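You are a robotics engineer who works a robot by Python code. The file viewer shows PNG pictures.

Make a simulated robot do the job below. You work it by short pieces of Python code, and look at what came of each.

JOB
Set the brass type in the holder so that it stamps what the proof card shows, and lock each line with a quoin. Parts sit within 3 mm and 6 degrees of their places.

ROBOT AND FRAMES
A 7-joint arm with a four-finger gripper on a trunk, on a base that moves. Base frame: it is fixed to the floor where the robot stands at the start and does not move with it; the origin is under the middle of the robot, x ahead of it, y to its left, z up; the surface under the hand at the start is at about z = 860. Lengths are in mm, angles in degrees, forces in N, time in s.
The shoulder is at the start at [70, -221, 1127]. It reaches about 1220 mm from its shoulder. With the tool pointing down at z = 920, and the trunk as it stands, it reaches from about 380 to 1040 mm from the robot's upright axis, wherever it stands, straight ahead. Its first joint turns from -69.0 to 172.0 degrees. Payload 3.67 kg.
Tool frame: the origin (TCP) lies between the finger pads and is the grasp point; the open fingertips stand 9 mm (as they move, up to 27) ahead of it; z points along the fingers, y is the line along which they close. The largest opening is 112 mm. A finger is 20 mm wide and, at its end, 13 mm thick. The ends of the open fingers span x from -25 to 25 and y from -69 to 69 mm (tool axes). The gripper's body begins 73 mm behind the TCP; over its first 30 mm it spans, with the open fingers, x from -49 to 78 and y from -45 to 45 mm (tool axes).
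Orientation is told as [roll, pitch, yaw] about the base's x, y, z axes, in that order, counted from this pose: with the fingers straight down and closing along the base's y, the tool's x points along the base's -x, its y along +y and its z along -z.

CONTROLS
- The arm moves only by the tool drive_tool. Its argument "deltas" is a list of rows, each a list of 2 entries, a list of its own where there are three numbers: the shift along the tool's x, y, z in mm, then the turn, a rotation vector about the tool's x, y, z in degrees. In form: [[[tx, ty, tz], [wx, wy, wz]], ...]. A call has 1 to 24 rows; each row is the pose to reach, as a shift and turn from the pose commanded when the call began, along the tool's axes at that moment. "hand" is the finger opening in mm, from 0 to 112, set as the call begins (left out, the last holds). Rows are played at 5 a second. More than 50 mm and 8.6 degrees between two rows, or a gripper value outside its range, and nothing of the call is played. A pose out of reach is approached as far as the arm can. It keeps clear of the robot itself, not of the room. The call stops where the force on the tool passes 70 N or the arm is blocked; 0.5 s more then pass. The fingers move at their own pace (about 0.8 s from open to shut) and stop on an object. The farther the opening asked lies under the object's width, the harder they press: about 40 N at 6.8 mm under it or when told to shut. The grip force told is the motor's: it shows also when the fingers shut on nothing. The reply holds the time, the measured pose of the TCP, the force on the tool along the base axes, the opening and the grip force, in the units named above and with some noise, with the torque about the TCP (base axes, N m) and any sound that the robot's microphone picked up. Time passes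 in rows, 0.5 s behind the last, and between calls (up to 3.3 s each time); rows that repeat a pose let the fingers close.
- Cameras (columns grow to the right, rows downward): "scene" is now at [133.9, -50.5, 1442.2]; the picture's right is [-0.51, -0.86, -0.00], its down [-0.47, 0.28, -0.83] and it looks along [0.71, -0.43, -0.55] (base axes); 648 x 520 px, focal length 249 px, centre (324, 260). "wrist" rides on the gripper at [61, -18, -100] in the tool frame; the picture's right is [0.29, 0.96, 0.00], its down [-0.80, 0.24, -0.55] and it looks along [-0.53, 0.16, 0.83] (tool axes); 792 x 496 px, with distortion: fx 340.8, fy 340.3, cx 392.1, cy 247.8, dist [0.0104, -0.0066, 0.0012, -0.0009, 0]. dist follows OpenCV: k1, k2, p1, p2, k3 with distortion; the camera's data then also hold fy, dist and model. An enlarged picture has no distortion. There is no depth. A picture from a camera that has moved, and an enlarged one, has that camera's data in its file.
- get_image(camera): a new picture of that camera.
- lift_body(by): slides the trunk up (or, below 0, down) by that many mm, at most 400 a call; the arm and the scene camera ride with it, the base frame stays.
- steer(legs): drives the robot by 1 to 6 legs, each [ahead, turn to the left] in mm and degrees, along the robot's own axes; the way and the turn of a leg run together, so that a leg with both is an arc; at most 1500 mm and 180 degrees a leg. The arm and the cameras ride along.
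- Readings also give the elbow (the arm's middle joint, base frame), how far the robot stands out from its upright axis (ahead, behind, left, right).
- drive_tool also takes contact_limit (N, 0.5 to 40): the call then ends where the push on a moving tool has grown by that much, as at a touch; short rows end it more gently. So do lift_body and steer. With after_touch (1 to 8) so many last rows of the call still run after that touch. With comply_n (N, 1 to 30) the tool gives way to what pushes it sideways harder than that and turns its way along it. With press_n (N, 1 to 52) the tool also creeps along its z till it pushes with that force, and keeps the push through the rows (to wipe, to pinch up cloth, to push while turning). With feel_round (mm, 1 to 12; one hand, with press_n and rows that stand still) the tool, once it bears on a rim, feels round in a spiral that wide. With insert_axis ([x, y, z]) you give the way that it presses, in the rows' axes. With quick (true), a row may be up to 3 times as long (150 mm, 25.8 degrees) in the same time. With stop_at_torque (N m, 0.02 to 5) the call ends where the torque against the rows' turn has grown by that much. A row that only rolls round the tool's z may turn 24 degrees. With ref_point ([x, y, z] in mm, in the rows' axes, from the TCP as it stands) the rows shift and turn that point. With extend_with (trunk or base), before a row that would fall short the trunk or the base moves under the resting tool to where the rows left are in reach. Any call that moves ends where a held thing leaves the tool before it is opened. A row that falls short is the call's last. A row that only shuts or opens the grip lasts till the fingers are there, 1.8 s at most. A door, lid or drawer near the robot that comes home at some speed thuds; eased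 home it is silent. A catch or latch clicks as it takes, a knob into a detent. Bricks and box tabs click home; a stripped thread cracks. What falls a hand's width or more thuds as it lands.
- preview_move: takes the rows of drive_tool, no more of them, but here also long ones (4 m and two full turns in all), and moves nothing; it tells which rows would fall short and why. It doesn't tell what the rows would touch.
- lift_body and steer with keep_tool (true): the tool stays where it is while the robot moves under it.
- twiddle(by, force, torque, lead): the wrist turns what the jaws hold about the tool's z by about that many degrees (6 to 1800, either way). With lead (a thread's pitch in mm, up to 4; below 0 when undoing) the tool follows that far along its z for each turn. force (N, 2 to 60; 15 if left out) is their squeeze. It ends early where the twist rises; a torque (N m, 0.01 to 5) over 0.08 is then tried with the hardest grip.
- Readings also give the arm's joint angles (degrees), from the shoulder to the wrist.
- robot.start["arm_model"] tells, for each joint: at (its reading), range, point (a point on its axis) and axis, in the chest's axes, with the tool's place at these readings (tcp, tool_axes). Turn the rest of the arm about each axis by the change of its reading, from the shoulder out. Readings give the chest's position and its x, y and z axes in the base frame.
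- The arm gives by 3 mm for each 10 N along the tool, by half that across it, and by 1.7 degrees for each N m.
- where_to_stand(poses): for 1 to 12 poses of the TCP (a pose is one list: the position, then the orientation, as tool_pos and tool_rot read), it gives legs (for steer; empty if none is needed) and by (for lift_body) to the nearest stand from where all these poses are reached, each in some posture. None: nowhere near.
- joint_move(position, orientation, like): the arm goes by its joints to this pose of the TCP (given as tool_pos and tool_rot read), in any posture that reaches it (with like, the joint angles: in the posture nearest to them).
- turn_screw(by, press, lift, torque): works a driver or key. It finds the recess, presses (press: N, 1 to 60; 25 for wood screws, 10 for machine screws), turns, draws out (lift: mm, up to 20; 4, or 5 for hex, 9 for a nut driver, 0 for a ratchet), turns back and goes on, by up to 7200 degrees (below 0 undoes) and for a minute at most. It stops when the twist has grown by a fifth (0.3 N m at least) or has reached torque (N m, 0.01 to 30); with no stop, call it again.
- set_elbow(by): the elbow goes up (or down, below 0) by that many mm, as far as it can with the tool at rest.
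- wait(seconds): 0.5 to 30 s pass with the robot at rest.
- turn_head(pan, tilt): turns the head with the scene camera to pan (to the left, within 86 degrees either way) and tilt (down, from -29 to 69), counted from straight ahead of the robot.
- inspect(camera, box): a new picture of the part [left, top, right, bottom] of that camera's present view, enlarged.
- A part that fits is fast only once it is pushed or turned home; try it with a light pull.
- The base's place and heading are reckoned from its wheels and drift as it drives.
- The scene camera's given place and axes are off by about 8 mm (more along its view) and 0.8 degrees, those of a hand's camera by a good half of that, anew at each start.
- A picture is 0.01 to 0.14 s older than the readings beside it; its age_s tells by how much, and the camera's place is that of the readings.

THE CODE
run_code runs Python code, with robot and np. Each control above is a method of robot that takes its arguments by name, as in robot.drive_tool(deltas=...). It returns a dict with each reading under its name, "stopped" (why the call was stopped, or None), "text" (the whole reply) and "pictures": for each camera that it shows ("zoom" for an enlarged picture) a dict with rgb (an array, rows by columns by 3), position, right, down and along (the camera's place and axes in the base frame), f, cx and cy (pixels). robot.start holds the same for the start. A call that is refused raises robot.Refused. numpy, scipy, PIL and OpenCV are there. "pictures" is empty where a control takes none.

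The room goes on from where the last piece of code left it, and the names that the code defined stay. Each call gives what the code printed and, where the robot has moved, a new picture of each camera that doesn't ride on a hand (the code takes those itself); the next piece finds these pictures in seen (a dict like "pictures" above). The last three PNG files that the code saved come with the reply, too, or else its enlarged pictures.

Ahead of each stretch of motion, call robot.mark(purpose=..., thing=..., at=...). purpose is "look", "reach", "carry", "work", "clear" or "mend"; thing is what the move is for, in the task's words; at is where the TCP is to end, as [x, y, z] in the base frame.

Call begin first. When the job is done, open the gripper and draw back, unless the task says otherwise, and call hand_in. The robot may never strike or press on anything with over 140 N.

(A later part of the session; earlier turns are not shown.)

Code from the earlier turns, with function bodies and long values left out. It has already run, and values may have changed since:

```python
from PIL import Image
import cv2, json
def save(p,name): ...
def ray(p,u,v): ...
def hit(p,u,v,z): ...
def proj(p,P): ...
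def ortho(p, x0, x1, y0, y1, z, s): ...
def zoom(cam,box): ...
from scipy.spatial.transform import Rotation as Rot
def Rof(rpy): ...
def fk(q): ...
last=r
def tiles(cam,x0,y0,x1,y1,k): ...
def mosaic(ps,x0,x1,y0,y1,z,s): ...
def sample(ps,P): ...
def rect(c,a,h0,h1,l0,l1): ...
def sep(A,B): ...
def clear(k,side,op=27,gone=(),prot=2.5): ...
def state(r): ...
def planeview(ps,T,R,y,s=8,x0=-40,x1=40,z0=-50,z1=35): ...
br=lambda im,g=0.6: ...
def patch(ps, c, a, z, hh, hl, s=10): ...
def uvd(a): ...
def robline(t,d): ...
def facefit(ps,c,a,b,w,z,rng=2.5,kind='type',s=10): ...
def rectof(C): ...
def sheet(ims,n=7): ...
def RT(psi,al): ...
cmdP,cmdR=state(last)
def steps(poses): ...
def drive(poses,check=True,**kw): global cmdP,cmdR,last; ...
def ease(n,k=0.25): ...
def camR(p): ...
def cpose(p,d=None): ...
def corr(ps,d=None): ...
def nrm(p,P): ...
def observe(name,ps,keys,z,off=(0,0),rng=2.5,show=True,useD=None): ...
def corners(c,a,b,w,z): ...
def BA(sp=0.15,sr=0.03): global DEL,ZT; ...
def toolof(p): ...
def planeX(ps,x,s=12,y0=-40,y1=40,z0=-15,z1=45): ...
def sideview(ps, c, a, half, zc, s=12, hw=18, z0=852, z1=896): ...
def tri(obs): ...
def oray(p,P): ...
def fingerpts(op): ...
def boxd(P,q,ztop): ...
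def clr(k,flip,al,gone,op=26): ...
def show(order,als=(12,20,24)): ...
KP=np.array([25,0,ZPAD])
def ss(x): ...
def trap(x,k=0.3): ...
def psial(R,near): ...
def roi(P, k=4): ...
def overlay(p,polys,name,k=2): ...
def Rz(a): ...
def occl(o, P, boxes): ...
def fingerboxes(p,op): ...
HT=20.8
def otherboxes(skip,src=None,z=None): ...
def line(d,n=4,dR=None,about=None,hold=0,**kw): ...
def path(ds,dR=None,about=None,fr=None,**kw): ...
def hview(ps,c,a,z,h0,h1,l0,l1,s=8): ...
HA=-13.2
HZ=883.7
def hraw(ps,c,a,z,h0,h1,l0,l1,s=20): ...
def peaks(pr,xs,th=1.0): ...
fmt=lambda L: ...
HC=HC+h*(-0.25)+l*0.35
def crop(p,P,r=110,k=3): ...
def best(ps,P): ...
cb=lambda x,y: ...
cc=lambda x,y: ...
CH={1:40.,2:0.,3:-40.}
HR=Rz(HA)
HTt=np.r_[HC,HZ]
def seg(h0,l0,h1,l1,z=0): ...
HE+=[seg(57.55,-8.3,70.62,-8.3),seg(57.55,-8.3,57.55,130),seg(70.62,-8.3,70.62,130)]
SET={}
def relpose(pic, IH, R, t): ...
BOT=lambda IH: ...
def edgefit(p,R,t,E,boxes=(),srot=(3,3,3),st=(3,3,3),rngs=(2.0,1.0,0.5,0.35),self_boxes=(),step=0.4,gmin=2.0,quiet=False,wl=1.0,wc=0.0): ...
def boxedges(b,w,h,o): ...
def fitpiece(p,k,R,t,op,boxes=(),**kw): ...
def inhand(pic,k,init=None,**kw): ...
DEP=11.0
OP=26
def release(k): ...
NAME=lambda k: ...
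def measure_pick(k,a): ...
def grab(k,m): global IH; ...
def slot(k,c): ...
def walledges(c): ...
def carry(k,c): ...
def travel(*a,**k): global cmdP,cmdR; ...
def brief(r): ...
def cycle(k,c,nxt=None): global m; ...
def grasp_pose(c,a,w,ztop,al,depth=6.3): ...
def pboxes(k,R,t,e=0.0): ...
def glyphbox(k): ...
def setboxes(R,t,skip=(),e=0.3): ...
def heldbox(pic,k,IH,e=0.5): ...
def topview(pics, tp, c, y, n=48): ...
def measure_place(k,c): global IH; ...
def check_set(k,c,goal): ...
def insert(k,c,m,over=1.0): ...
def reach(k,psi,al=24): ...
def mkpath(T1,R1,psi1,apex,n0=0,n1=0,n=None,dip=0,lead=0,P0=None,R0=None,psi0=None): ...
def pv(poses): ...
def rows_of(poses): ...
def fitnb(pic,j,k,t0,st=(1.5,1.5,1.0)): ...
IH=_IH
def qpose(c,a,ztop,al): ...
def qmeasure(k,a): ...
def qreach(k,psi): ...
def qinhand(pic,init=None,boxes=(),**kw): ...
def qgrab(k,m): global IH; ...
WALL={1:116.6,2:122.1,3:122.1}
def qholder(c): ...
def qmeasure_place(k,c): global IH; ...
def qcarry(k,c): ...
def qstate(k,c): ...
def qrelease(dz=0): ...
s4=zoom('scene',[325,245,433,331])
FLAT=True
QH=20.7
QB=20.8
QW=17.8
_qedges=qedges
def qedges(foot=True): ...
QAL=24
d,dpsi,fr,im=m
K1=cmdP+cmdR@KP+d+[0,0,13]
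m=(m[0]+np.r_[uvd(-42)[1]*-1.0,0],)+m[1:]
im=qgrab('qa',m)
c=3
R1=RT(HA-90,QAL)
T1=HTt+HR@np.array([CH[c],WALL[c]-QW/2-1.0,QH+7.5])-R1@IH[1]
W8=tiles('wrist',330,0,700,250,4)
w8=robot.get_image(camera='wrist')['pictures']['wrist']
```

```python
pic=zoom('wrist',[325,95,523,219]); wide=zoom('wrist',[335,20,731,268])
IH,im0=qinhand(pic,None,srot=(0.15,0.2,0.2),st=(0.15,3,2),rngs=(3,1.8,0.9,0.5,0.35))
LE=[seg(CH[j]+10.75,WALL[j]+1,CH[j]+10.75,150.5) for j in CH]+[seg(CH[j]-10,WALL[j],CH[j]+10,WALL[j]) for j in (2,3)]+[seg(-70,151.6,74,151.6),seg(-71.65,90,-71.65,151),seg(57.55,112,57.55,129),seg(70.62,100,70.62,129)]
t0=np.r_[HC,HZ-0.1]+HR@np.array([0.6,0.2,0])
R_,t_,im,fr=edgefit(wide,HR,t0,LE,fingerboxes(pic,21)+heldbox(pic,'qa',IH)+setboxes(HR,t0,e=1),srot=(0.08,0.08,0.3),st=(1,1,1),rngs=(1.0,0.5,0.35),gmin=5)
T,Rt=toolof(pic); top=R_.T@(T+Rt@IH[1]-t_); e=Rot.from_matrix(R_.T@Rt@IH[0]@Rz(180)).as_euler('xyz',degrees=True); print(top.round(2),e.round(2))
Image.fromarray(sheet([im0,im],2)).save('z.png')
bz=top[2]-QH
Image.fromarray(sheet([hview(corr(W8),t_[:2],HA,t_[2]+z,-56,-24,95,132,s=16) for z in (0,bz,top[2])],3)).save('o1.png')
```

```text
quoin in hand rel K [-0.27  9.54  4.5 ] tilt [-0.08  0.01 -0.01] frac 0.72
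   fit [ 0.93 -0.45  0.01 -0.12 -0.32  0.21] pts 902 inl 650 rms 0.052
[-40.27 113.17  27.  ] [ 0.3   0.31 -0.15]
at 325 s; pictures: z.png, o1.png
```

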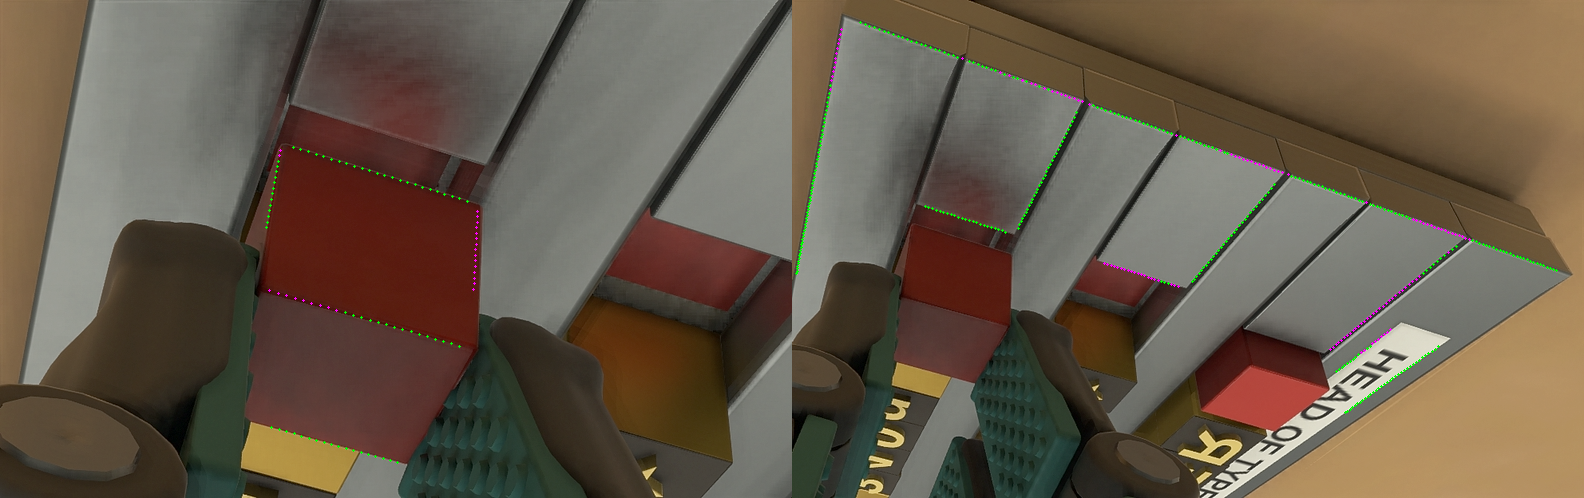

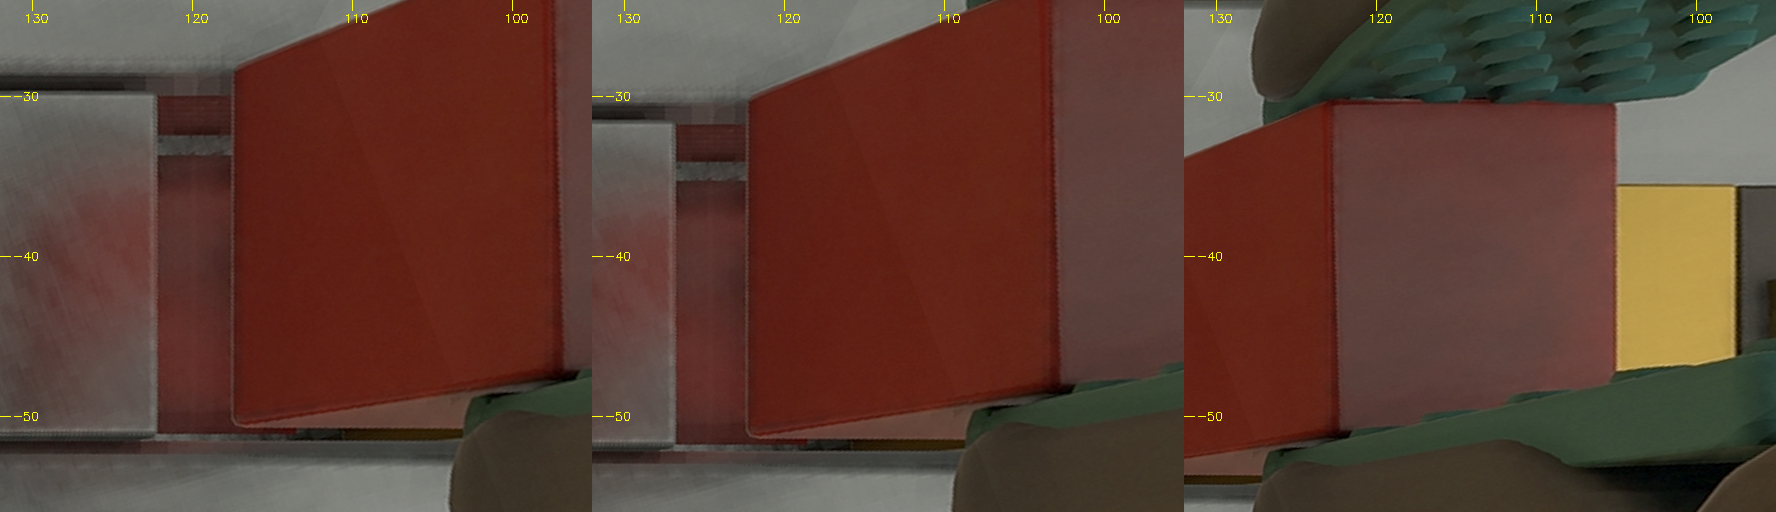

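```python
V=lambda *a:np.array(a,float); b=20.68/2; w=QW/2
Eq=[(V(s*b,-w+.15,-1),V(s*b,-w+.15,-19)) for s in (1,-1)]+[(V(-b,-w,-.3),V(b,-w,-.3))]
T,Rt=toolof(pic); L=RT(90,QAL)
Tg,Rg=qpose(np.zeros(2),0,0,QAL); th0=KP+L.T@np.array([0,8.0,6.1])
R2,t2,im0,fr=edgefit(pic,Rt@Rg.T,T+Rt@th0,Eq,fingerboxes(pic,21),srot=(0.1,0.1,0.1),st=(0.3,3,3),rngs=(1.0,0.6,0.35),wl=0.6,wc=1.0)
IH=(Rt.T@R2,Rt.T@(t2-T)); print('rel K',(L@(IH[1]-KP)).round(2))
top=R_.T@(T+Rt@IH[1]-t_); print('top',top.round(2),'flat face at',top[1]+QW/2)
Image.fromarray(im0).save('z.png')
Image.fromarray(sheet([hview(corr(W8),t_[:2],HA,t_[2]+z,-56,-24,95,132,s=16) for z in (top[2]-20,top[2])],2)).save('o1.png')
```

```text
fit [ 0.12 -1.2   1.41  0.   -0.05  0.03] pts 112 inl 103 rms 0.044
rel K [0.12 6.8  7.51]
top [-40.64 115.9   30.03] flat face at 124.80355915373698
at 325 s; pictures: z.png, o1.png
```

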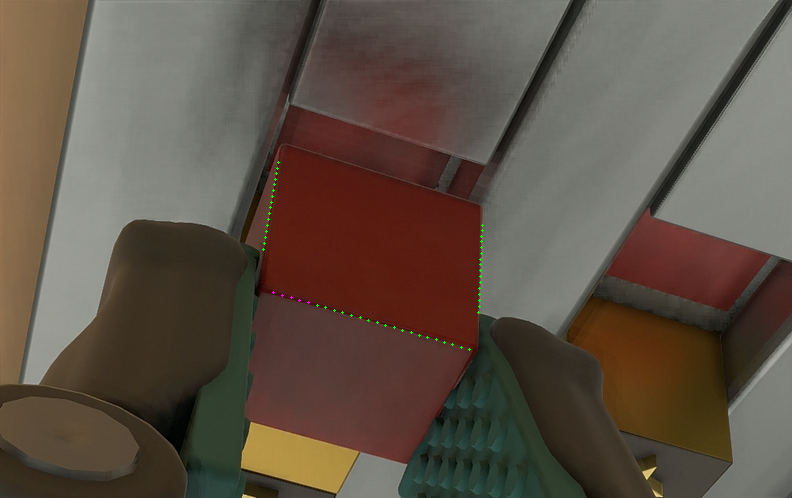

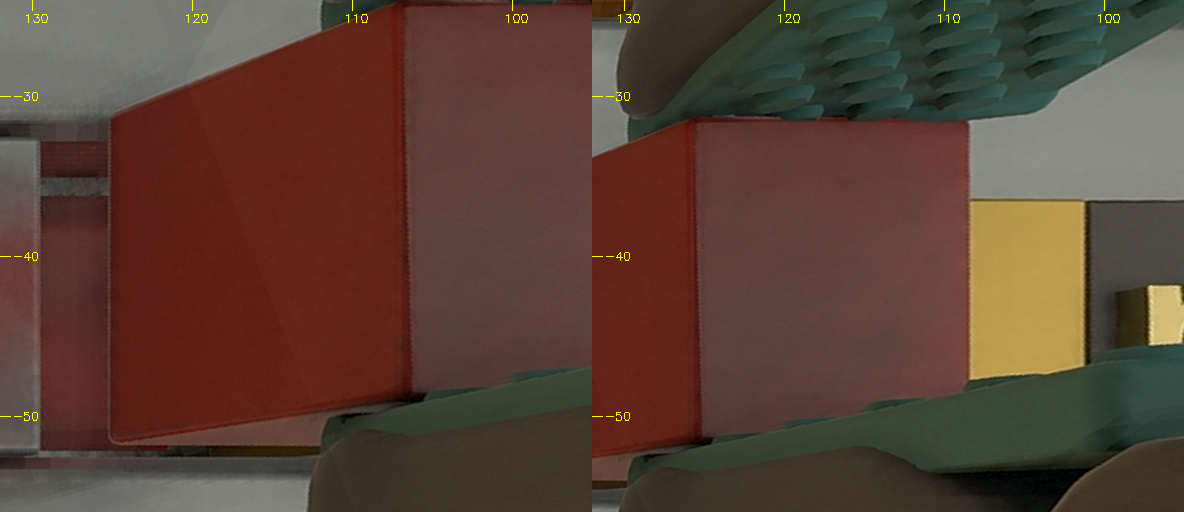

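```python
IH=(IH[0],KP+L.T@np.array([0,7.75,6.4])); top=R_.T@(T+Rt@IH[1]-t_); print(top.round(2))
goal=np.array([-40,120.8-QW/2,HT-DEP])
robot.mark(purpose='work',thing='quoin',at=[float(x) for x in cmdP+HR@(goal-top)])
pts=[(0,1.0,17.5),(0,0,14),(0,0,10.5),(0,0,7.5),(0,0.3,5),(0,0.6,3),(0,0.8,1.5),(0,0.8,0.5),(0,0.8,-0.7),(0,0.8,-2),(0,0.8,-3.5),(0,0.8,-5),(0,0.8,-6.5)]
z0=last['tool_pos'][2]
r=path([HR@(goal+p_-top) for p_ in pts],contact_limit=15)
print('went down',z0-r['tool_pos'][2])
Image.fromarray(br(zoom('wrist',[325,80,589,245])['rgb'],0.8)).save('z.png')
```

```text
[-40.52 114.96  28.91]
t=328.5 tool_pos=[732.0, -695.1, 922.3] wrist_force=[-2.9, -1.8, 2.8] grip_width=21.2 grip_force=35.5 stopped=stopped in row 13: the force on the tool changed by as much as was asked; the commanded pose now lies on the row's line, as far along as the tool got j7=140.8 | heard=snap
   err [0. 0. 0.] [0. 0. 0.] steps 3.6 0.0 13
went down 16.300000000000068
at 329 s; pictures: scene, z.png
```

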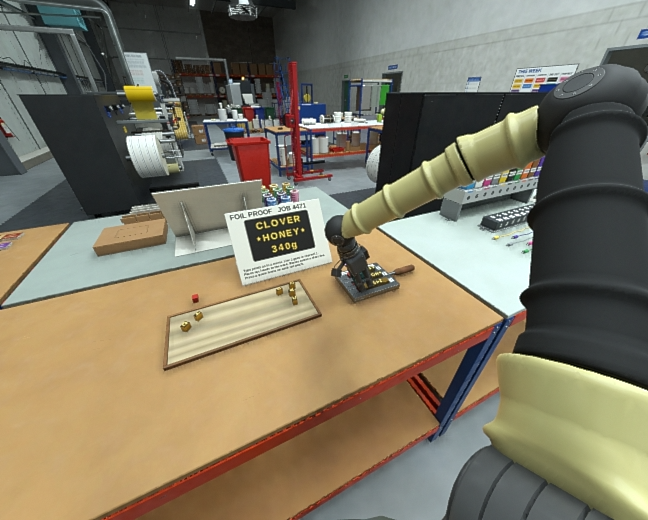

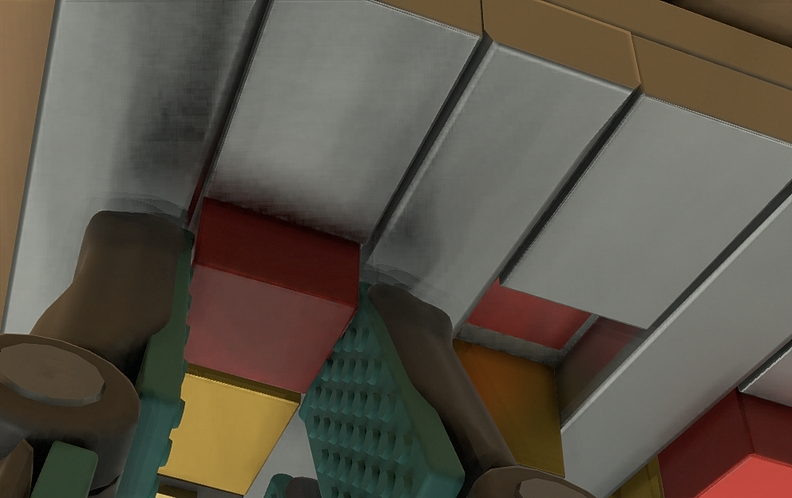

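```python
za=zoom('wrist',[325,80,589,245])
r=path([[0,0,z] for z in (1.2,2.4,3.2,3.2,3.2)])
print(r.get('mean force'),r.get('heard'))
zb=zoom('wrist',[325,80,589,245])
g=lambda p:np.asarray(p['rgb']).astype(np.float32).mean(2)[0:230,200:700]
print('picture shift px',cv2.phaseCorrelate(g(za),g(zb)))
```

```text
t=329.8 tool_pos=[732.1, -694.7, 924.1] wrist_force=[-0.5, 0.8, -0.5] grip_width=21.2 grip_force=34.9 j7=140.6 | heard=pop
   err [ 0.1  0.4 -1.4] [ 0.08 -0.11  0.04] steps 1.2 0.0 5
[0.11, -0.72, 0.06] pop
picture shift px ((-3.959452159932681, -18.61532639234221), 0.38148339246114094)
at 330 s; pictures: scene, 561_zoom.png, 564_zoom.png
```

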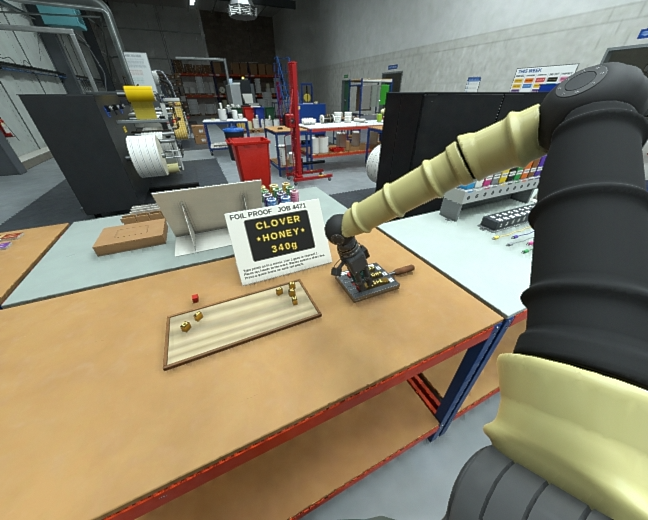

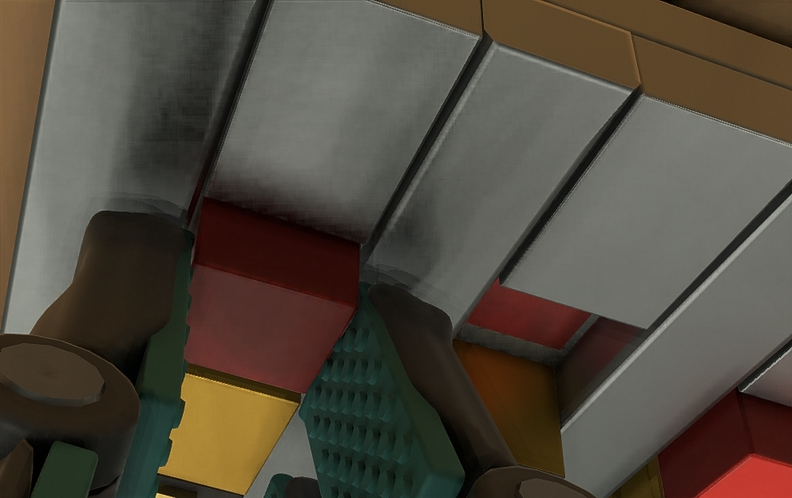

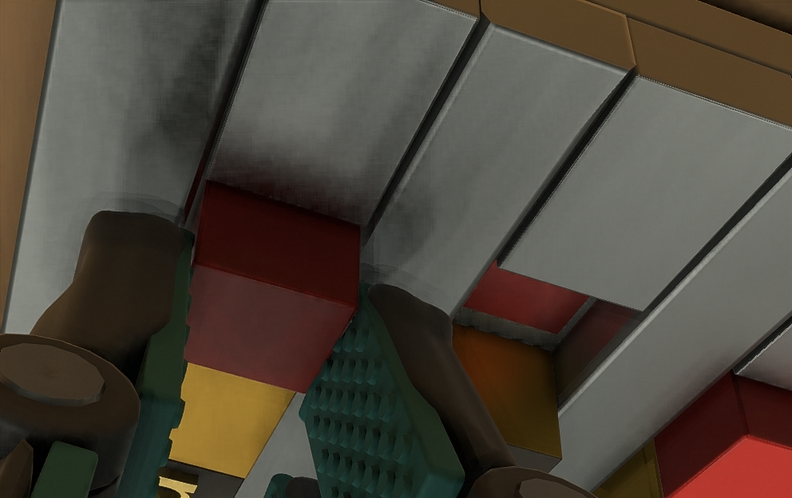

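```python
robot.mark(purpose='mend',thing='quoin',at=[float(x) for x in cmdP+[0,0,-3]])
r=path([HR@np.array(p_) for p_ in [(0,-0.3,2),(0,-0.7,6),(0,-1.0,10),(0,-1.0,11.5)]])
zc=zoom('wrist',[325,80,589,245])
pts=[(0,0,-2),(0,0,-5),(0,0.2,-8),(0,0.6,-10.5),(0,0.9,-12.5),(0,1,-14),(0,1,-15.5),(0,1,-17),(0,1,-18.5),(0,1,-20),(0,1,-21.5),(0,1,-23),(0,1,-24)]
r=path([HR@np.array(p_) for p_ in pts],contact_limit=22)
zd=zoom('wrist',[325,80,589,245])
print('shift from first seat, px',cv2.phaseCorrelate(g(za),g(zd)))
Image.fromarray(br(sheet([zc['rgb'],zd['rgb']],2),0.8)).save('z.png')
```

```text
t=330.8 tool_pos=[730.5, -695.6, 935.3] wrist_force=[-0.5, 0.2, -0.6] grip_width=21.2 grip_force=35.7 j7=139.9
   err [-1.27  0.47 -1.7 ] [ 0.1  -0.02 -0.1 ] steps 4.0 0.0 4
t=334.1 tool_pos=[732.5, -695.3, 922.4] wrist_force=[-2.8, -1.4, 2.0] grip_width=21.2 grip_force=35.7 stopped=stopped in row 13: the force on the tool changed by as much as was asked; the commanded pose now lies on the row's line, as far along as the tool got j7=140.8 | heard=snap
   err [0. 0. 0.] [0. 0. 0.] steps 3.0 0.0 13
shift from first seat, px ((-0.01794077967161911, 0.17489152432293054), 0.8467262926101684)
at 334 s; pictures: scene, z.png
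```

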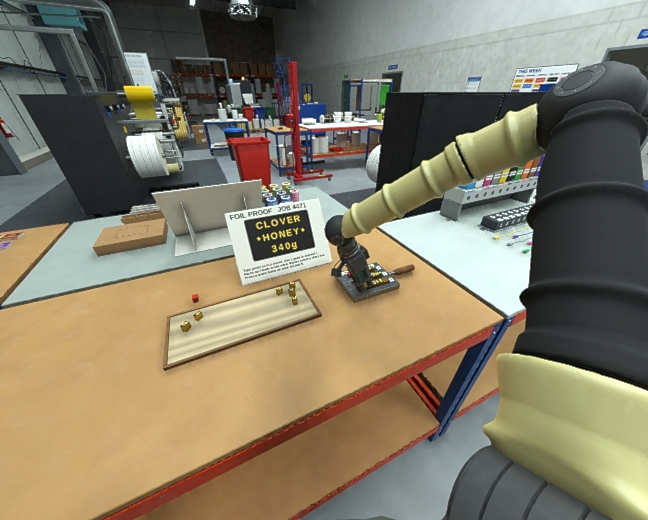

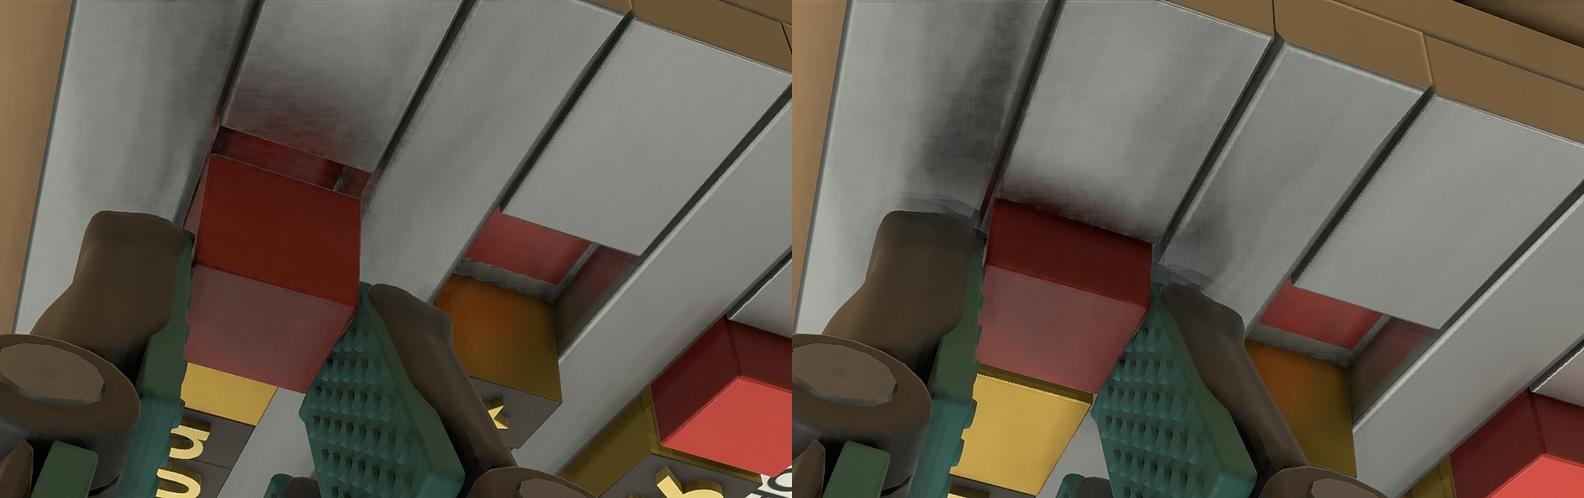

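```python
robot.mark(purpose='work',thing='quoin',at=[float(x) for x in cmdP])
r=path([[0,0,z] for z in (1.0,2.0,2.8,2.8,2.8)])
print(r.get('mean force'),r.get('heard'))
zb=zoom('wrist',[325,80,589,245])
print('picture shift px',cv2.phaseCorrelate(g(zd),g(zb))); save(zb,'z.png')
```

```text
t=335.1 tool_pos=[732.4, -695.3, 922.4] wrist_force=[0.5, 1.2, -6.3] grip_width=21.2 grip_force=36.0 j7=140.9
   err [-0.1  0.  -2.8] [-0.02 -0.09  0.04] steps 1.0 0.0 5
[1.13, 0.15, -6.46] None
picture shift px ((0.0730083705694824, -0.09356432684414528), 0.823419682820638)
at 335 s; pictures: scene, z.png
```

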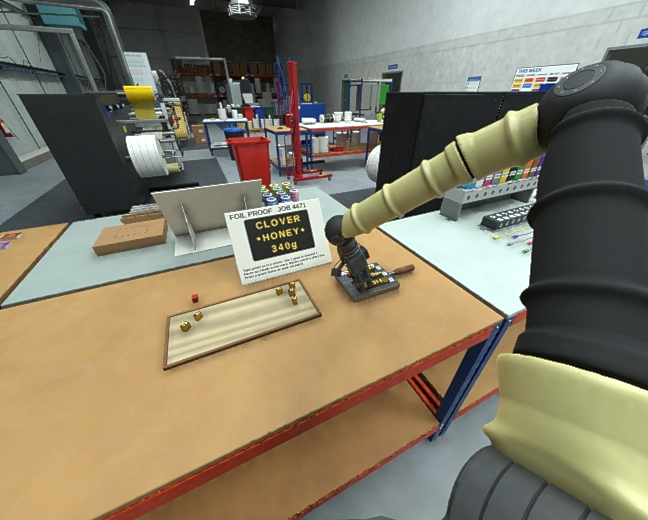

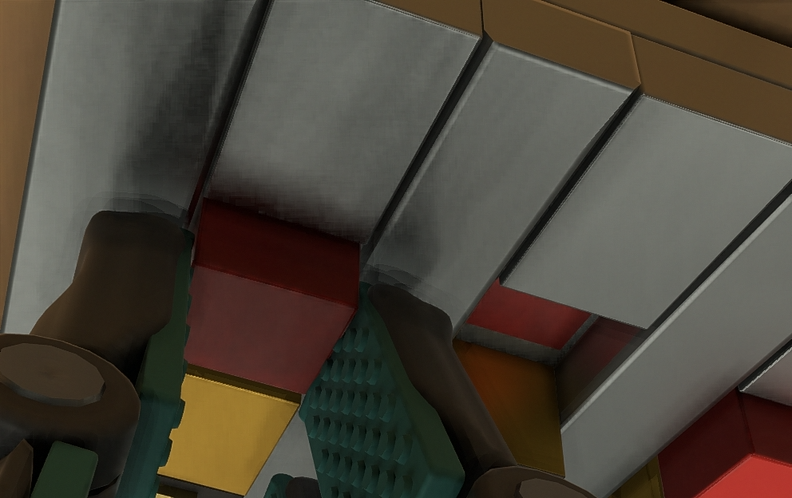

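```python
r=path([[0,0,z] for z in (0.6,1.1,1.1,1.1)])
print(r.get('mean force'),r.get('heard'))
zb=zoom('wrist',[325,80,589,245])
print('picture shift px',cv2.phaseCorrelate(g(zd),g(zb))); save(zb,'z.png')
```

```text
t=336.2 tool_pos=[732.1, -695.1, 923.3] wrist_force=[0.5, -0.5, -1.0] grip_width=21.2 grip_force=35.3 j7=140.7 | heard=pop
   err [-0.4  0.2 -3. ] [0. 0. 0.] steps 0.6 0.0 4
[0.14, -0.31, -2.36] pop
picture shift px ((-0.47585987071983027, -10.817183722866247), 0.28423724476496376)
at 336 s; pictures: scene, z.png
```

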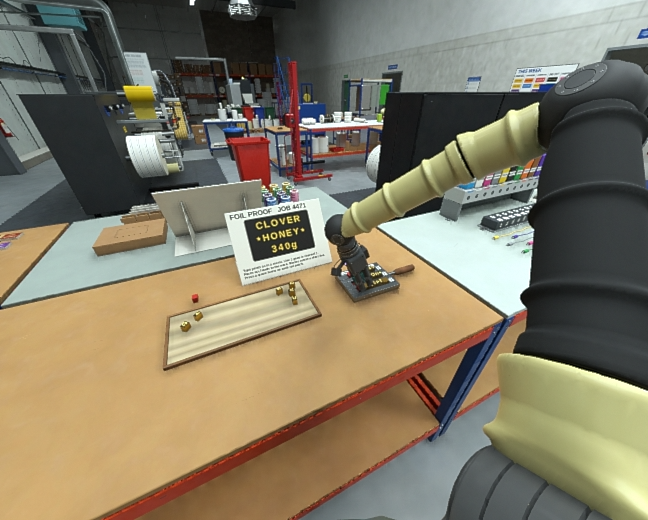

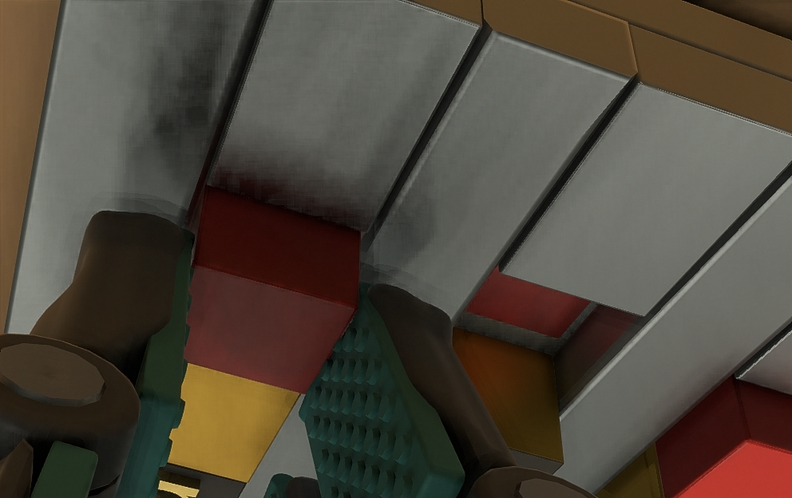

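```python
robot.mark(purpose='mend',thing='quoin',at=[float(x) for x in cmdP+[0,0,-3.9]])
r=path([HR@np.array(p_) for p_ in [(0,-0.3,2),(0,-0.7,6),(0,-1.0,9.5),(0,-1.0,10.8)]])
pts=[(0,0,-2),(0,0,-5),(0,0.2,-8),(0,0.6,-10.5),(0,0.9,-12.5),(0,1,-14),(0,1,-15.5),(0,1,-17),(0,1,-18.5),(0,1,-20),(0,1,-21.5),(0,1,-23),(0,1,-24)]
r=path([HR@np.array(p_) for p_ in pts],contact_limit=20)
zd=zoom('wrist',[325,80,589,245])
print('shift from first seat, px',cv2.phaseCorrelate(g(za),g(zd)))
if r.get('heard')=='snap' and r['stopped']:
    robot.mark(purpose='work',thing='quoin',at=[float(x) for x in cmdP])
    r=path([[0,0,z] for z in (0.8,1.6,1.6,1.6)]); print(r.get('mean force'),r.get('heard'))
    zb=zoom('wrist',[325,80,589,245]); print('picture shift px',cv2.phaseCorrelate(g(zd),g(zb))); save(zb,'z.png')
```

```text
t=337.4 tool_pos=[732.5, -695.5, 935.8] wrist_force=[-0.4, -0.6, 0.1] grip_width=21.2 grip_force=35.5 j7=139.7
   err [ 0.23  0.77 -1.3 ] [ 0.1  -0.02  0.1 ] steps 4.0 0.0 4
t=340.4 tool_pos=[731.4, -694.2, 922.7] wrist_force=[-4.6, -2.6, 2.7] grip_width=21.2 grip_force=35.5 stopped=stopped in row 13: the force on the tool changed by as much as was asked; the commanded pose now lies on the row's line, as far along as the tool got j7=140.7 | heard=snap
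   err [0. 0. 0.] [0. 0. 0.] steps 3.0 0.0 13
shift from first seat, px ((0.09796209893320906, 0.6023416043993706), 0.8617359736124675)
t=341.3 tool_pos=[731.4, -694.2, 922.7] wrist_force=[-2.6, -0.6, -1.5] grip_width=21.2 grip_force=35.9 j7=140.7
   err [ 0.   0.  -1.6] [0. 0. 0.] steps 0.8 0.0 4
[-2.46, -0.41, -1.26] None
picture shift px ((-0.044681777676913725, -0.12605189359776148), 0.8308103427886963)
at 341 s; pictures: scene, z.png
```

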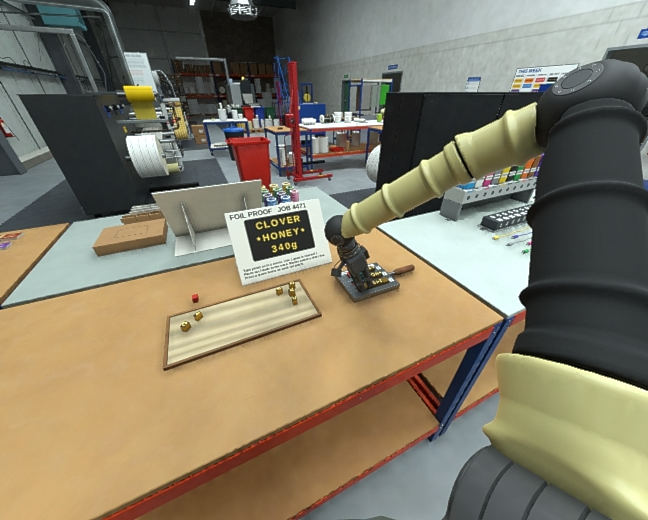

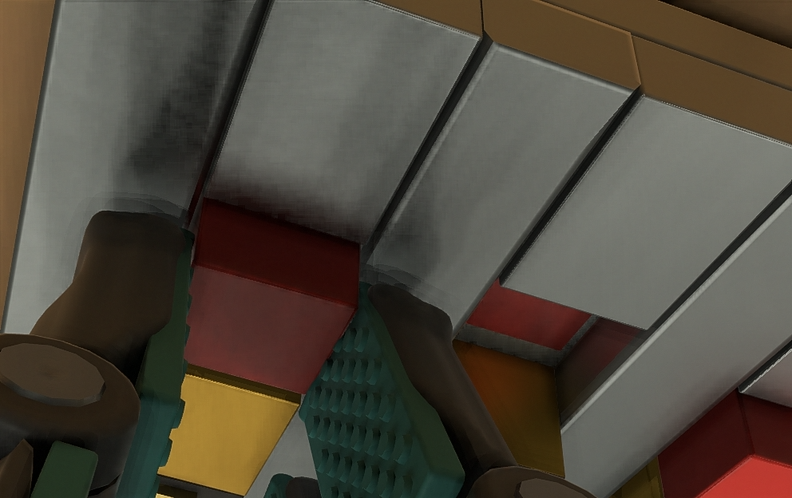

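```python
r=path([[0,0,z] for z in (0.9,0.9,0.9)]); print(r.get('mean force'),r.get('heard'))
zb=zoom('wrist',[325,80,589,245]); sh=cv2.phaseCorrelate(g(zd),g(zb)); print('picture shift px',sh)
if r.get('heard') is None and abs(sh[0][1])<1 and r['mean force'][2]<-2.5:
    r=qrelease(-2.0); print(r.get('heard')); SET['qa']=(3,113.0)
    FLAT=False; QAL=10; QH=20.3; QB=20.7; QW=17.7
    m=qreach('qb',77); Image.fromarray(m[3]).save('z.png')
    s4=zoom('scene',[325,245,433,331]); Image.fromarray(hview([s4],HC,HA,HZ+9.8,-85,90,-40,165,s=5)).save('o2.png')
```

```text
t=342.0 tool_pos=[731.4, -694.2, 922.7] wrist_force=[-0.2, -1.0, -3.4] grip_width=21.2 grip_force=35.2 j7=140.8
   err [ 0.   0.  -2.5] [-0.04 -0.18 -0.02] steps 0.9 0.0 3
[-0.37, -1.44, -3.63] None
picture shift px ((0.05904943960919695, -0.03754994565808545), 0.8335234424591065)
t=343.3 tool_pos=[731.5, -694.3, 935.8] wrist_force=[-0.5, 0.0, -0.3] grip_width=25.9 grip_force=0.1 j7=139.9
   err [ 0.1 -0.1 -0.4] [-0.02 -0.09  0.04] steps 8.0 0.0 4
None
t=348.6 tool_pos=[1045.1, -219.5, 918.2] wrist_force=[0.2, 0.5, -0.1] grip_width=25.9 grip_force=0.0 j7=-35.7
   err [ 1.55 -0.62 -1.65] [-0.04 -0.19 -0.33] steps 35.6 10.9 24
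   fit [ 0.82 -0.63 -1.48  0.3  -0.04 -0.6 ] pts 314 inl 295 rms 0.037
   quoin at [1042.05 -231.5   879.52] move [ -0.68   0.6  -13.65] dpsi -0.44 frac 0.94
at 349 s; pictures: scene, z.png, o2.png
```

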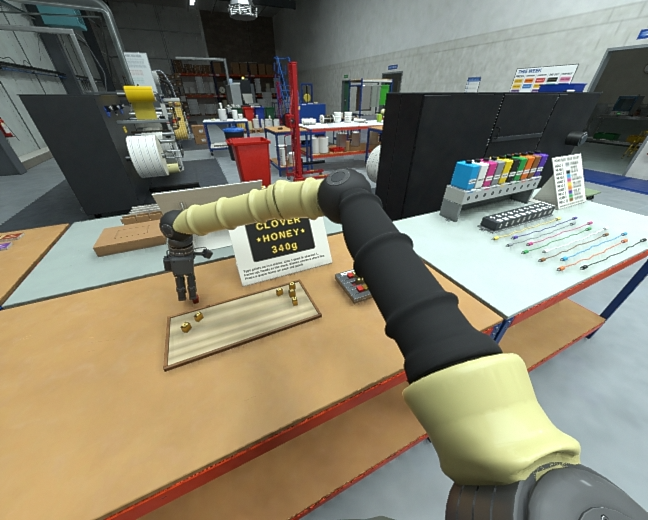

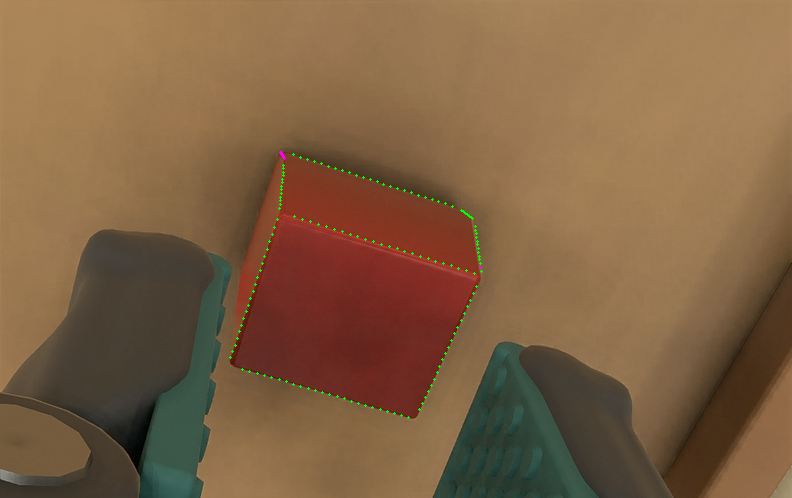

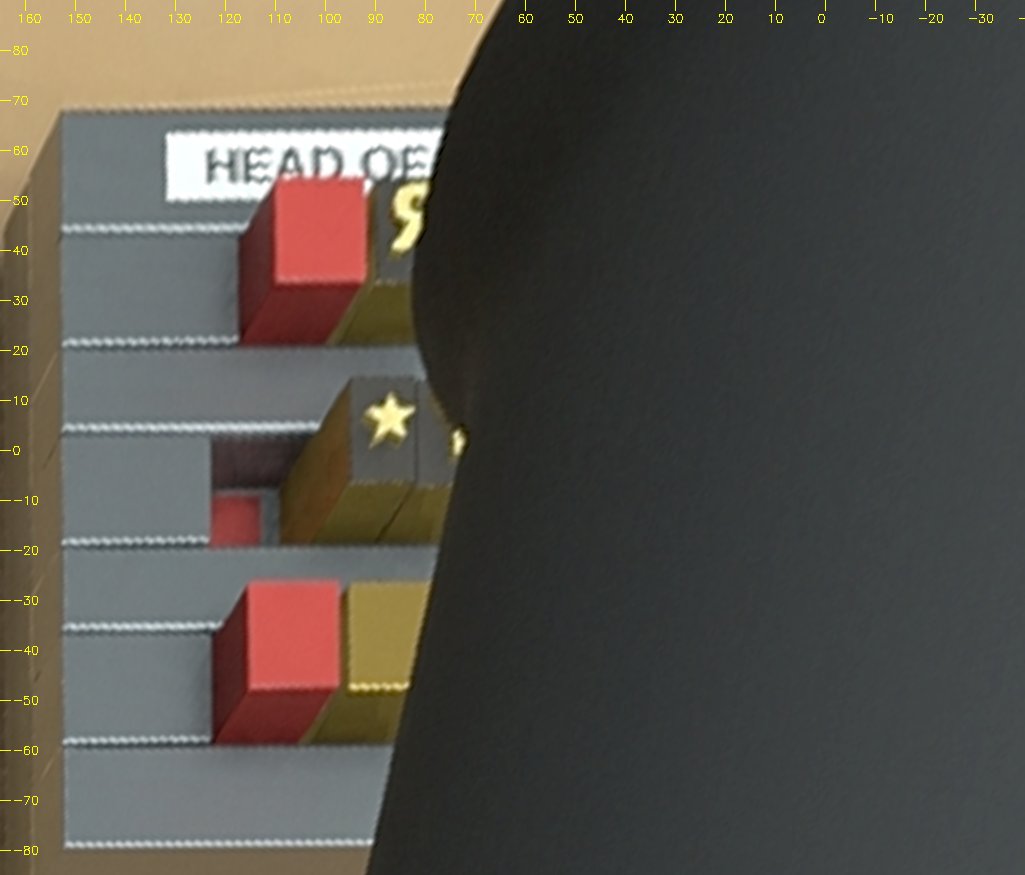

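```python
im=qgrab('qb',m); Image.fromarray(im).save('g.png')
m=qcarry('qb',2); Image.fromarray(m[4]).save('z.png')
```

```text
t=349.8 tool_pos=[1044.9, -219.0, 904.4] wrist_force=[-0.4, -0.3, -0.2] grip_width=25.9 grip_force=0.1 j7=-35.4
   err [ 1.25 -0.65 -1.31] [-0.03 -0.13  0.21] steps 4.8 0.3 5
t=350.4 tool_pos=[1045.0, -219.1, 904.6] wrist_force=[1.1, 0.5, 0.5] grip_width=21.1 grip_force=36.0 j7=-35.5
   err [ 1.35 -0.75 -1.11] [-0.03 -0.13  0.21] steps 0.0 0.0 1
   quoin in hand rel K [0.12 7.31 5.25] tilt [ 0.43  0.02 -0.21] frac 0.91
t=354.9 tool_pos=[774.5, -685.0, 932.0] wrist_force=[0.3, 0.0, -0.4] grip_width=21.1 grip_force=36.4 j7=-55.6
   err [-0.58 -0.3  -2.2 ] [-0.07  0.12 -0.08] steps 41.5 0.0 21
   quoin in hand rel K [0.13 7.29 5.24] tilt [ 0.62  0.02 -0.21] frac 0.97
   nb tries [ 1.1   1.1  -1.26] [np.float64(0.87), np.float64(0.87), np.float64(0.94)]
   fit [-0.46 -0.61 -1.2  -0.05 -0.01  0.03] pts 303 inl 287 rms 0.02
   neighbour s1 [ 0.51 96.6  11.08] 0.87 quoin top [  0.22 112.34  24.33] goal [  0.   112.55   9.3 ] turn [ 0.59  0.06 -0.3 ] holder off [-0.4 -0.4 -1.4]
at 355 s; pictures: scene, g.png, z.png
```

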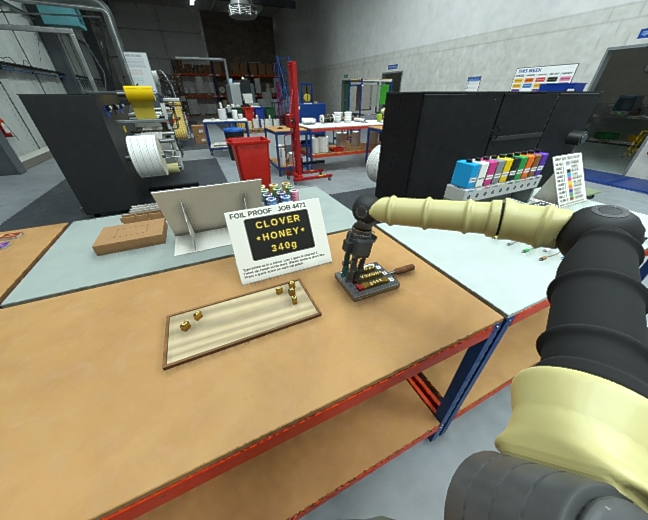

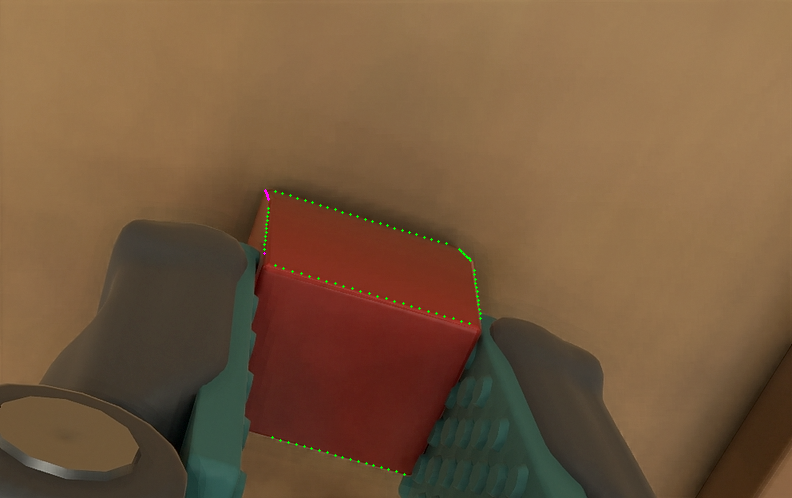

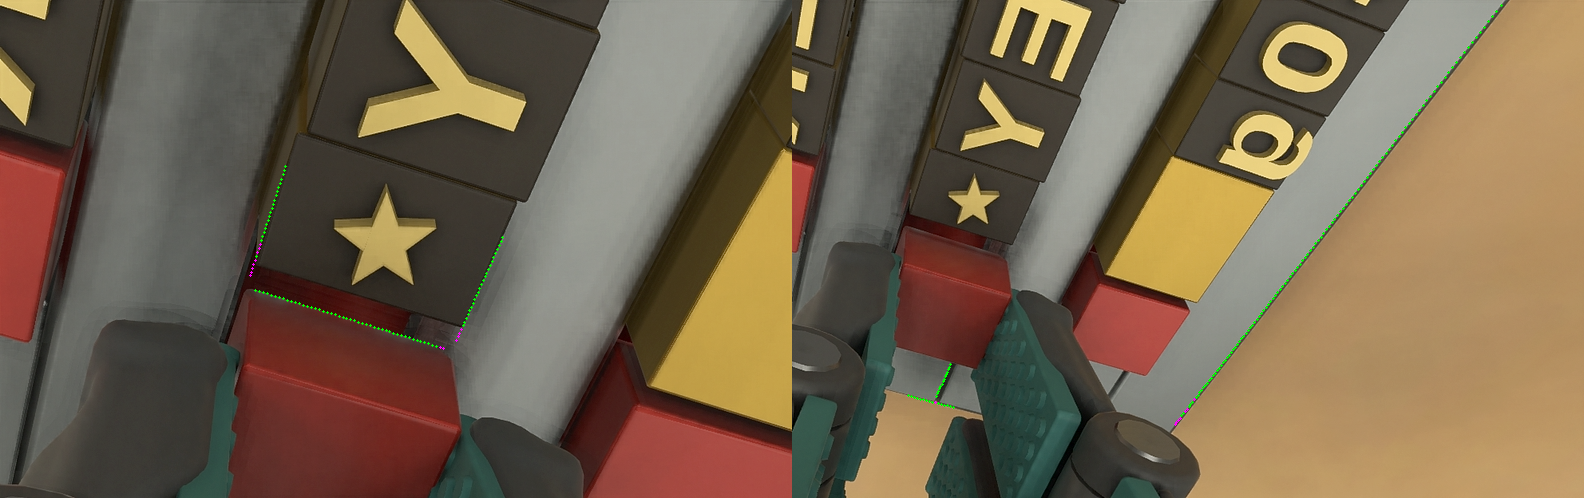

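```python
k='qb';c=2; pic=zoom('wrist',[330,60,528,184]); wide=zoom('wrist',[335,30,731,278]); ts=[];ims=[]
for j in ('s1','Y'):
    Rn,tn,im1,fr1=fitnb(pic,j,k,HTt+HR@np.array([-0.2,-2.4,0.3])); ts.append(tn-HR@np.array([CH[c],SET[j][1],HT-DEP])); ims.append(im1); print(j,(HR.T@(ts[-1]-HTt)).round(2),fr1)
t0=np.mean(ts,0)
R_,t_,im,fr=edgefit(wide,HR,t0,HE+walledges(c)+qholder(c),fingerboxes(pic,21)+heldbox(pic,k,IH)+setboxes(HR,t0,e=1),srot=(0.05,0.05,0.1),st=(1,0.15,0.15),rngs=(1.0,0.5,0.35),gmin=5)
T,Rt=toolof(pic); top=R_.T@(T+Rt@IH[1]-t_); print(top.round(2),(HR.T@(t_-HTt)).round(2), (HR.T@(cmdP+cmdR@IH[1]-HTt)).round(2))
Image.fromarray(sheet(ims,2)).save('z.png')
```

```text
nb tries [0.24 0.25 0.24] [np.float64(0.95), np.float64(0.95), np.float64(0.95)]
s1 [ 0.02 -2.16 -0.41] 0.9497907949790795
   nb tries [0.01 0.01 0.  ] [np.float64(0.93), np.float64(0.93), np.float64(0.93)]
Y [-0.71 -2.39 -0.24] 0.9297520661157025
   fit [ 1.23  0.2   0.55  0.09  0.11 -0.06] pts 476 inl 429 rms 0.052
[ -1.27 114.06  22.45] [ 0.88 -2.07  0.22] [ -0.16 112.9   25.63]
at 355 s; pictures: z.png
```

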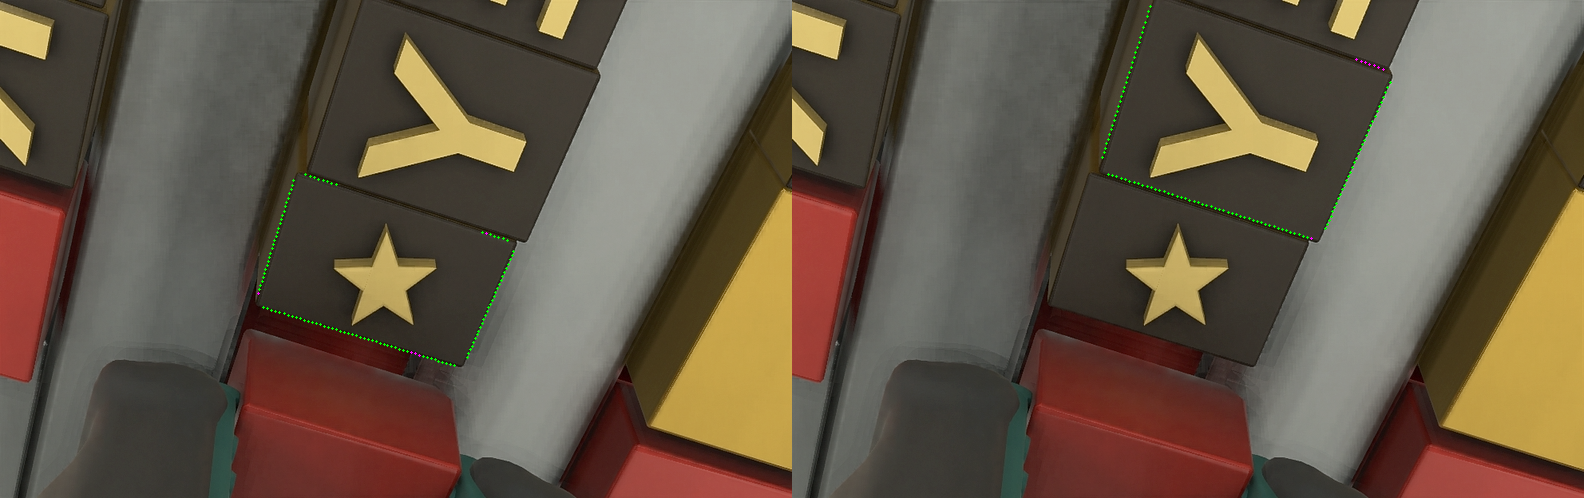

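```python
top=np.array([-0.1,114.26,23.0]); goal=np.array([0,112.2,10.4])
robot.mark(purpose='work',thing='quoin',at=[float(x) for x in cmdP+HR@(goal-top)])
pts=[(0,0.4,12.2),(0,0,10),(0,0,7.5),(0,0.2,5),(0,0.5,3),(0,0.6,1.5),(0,0.6,0),(0,0.6,-1.5),(0,0.6,-3),(0,0.6,-4.5),(0,0.6,-6),(0,0.6,-7.5),(0,0.6,-9),(0,0.6,-10.5)]
z0=last['tool_pos'][2]
r=path([HR@(goal+p_-top) for p_ in pts],contact_limit=16); print('went down',z0-r['tool_pos'][2])
Image.fromarray(qstate('qb',2)).save('z.png')
```

```text
t=358.3 tool_pos=[775.8, -686.5, 919.4] wrist_force=[-3.0, 3.6, 1.8] grip_width=21.1 grip_force=35.6 stopped=stopped in row 14: the force on the tool changed by as much as was asked; the commanded pose now lies on the row's line, as far along as the tool got j7=-55.9 | heard=snap
   err [0. 0. 0.] [0. 0. 0.] steps 2.5 0.0 14
went down 12.600000000000023
   nb tries [-0.17 -0.16 -0.58] [np.float64(0.9), np.float64(0.91), np.float64(0.93)]
   quoin top: gap to line 1.77 head 0.5 up 0.23 0.9
at 358 s; pictures: scene, z.png
```

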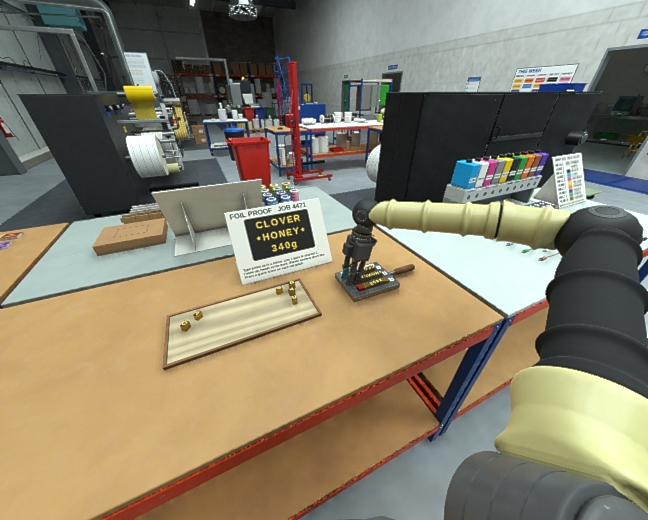

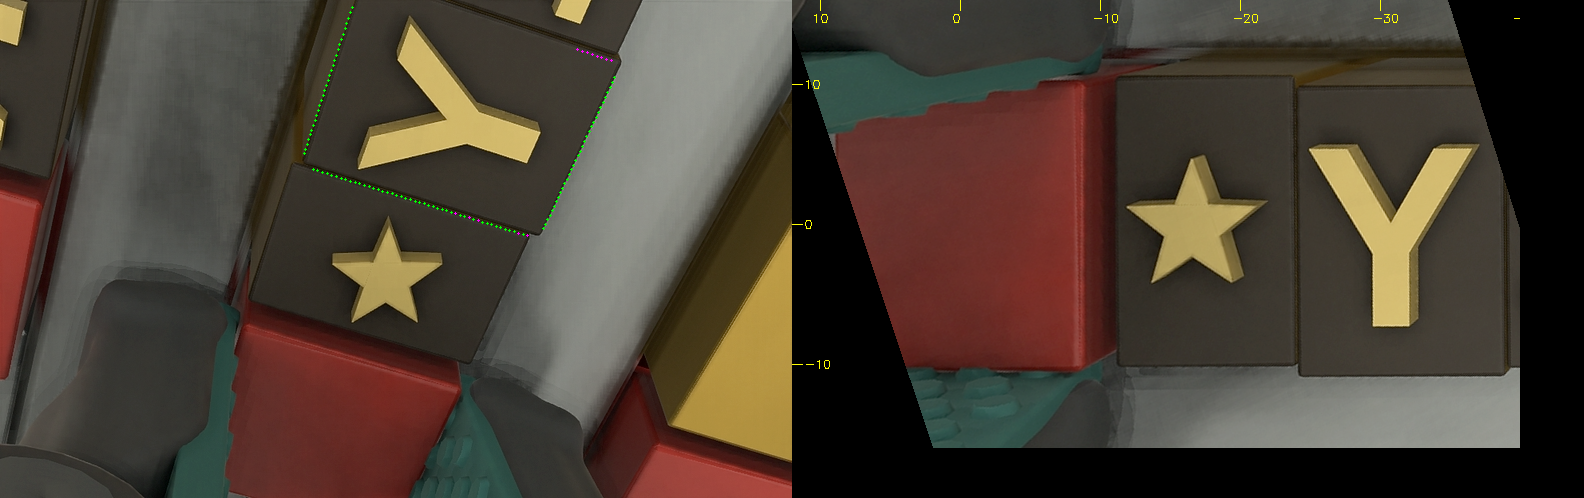

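```python
za=zoom('wrist',[325,60,589,225])
r=path([[0,0,z] for z in (0.9,1.8,1.8,1.8)]); print(r.get('mean force'),r.get('heard'))
zb=zoom('wrist',[325,60,589,225]); sh=cv2.phaseCorrelate(g(za),g(zb)); print('picture shift px',sh); save(zb,'z.png')
```

```text
t=359.1 tool_pos=[775.8, -686.5, 919.4] wrist_force=[-2.3, 4.0, -0.3] grip_width=21.1 grip_force=35.7 j7=-56.0
   err [ 0.   0.  -1.8] [-0.07  0.12  0.12] steps 0.9 0.0 4
[-3.58, 4.39, -1.74] None
picture shift px ((0.3428641595192232, 0.20783127911307986), 0.9695586908976237)
at 359 s; pictures: scene, z.png
```

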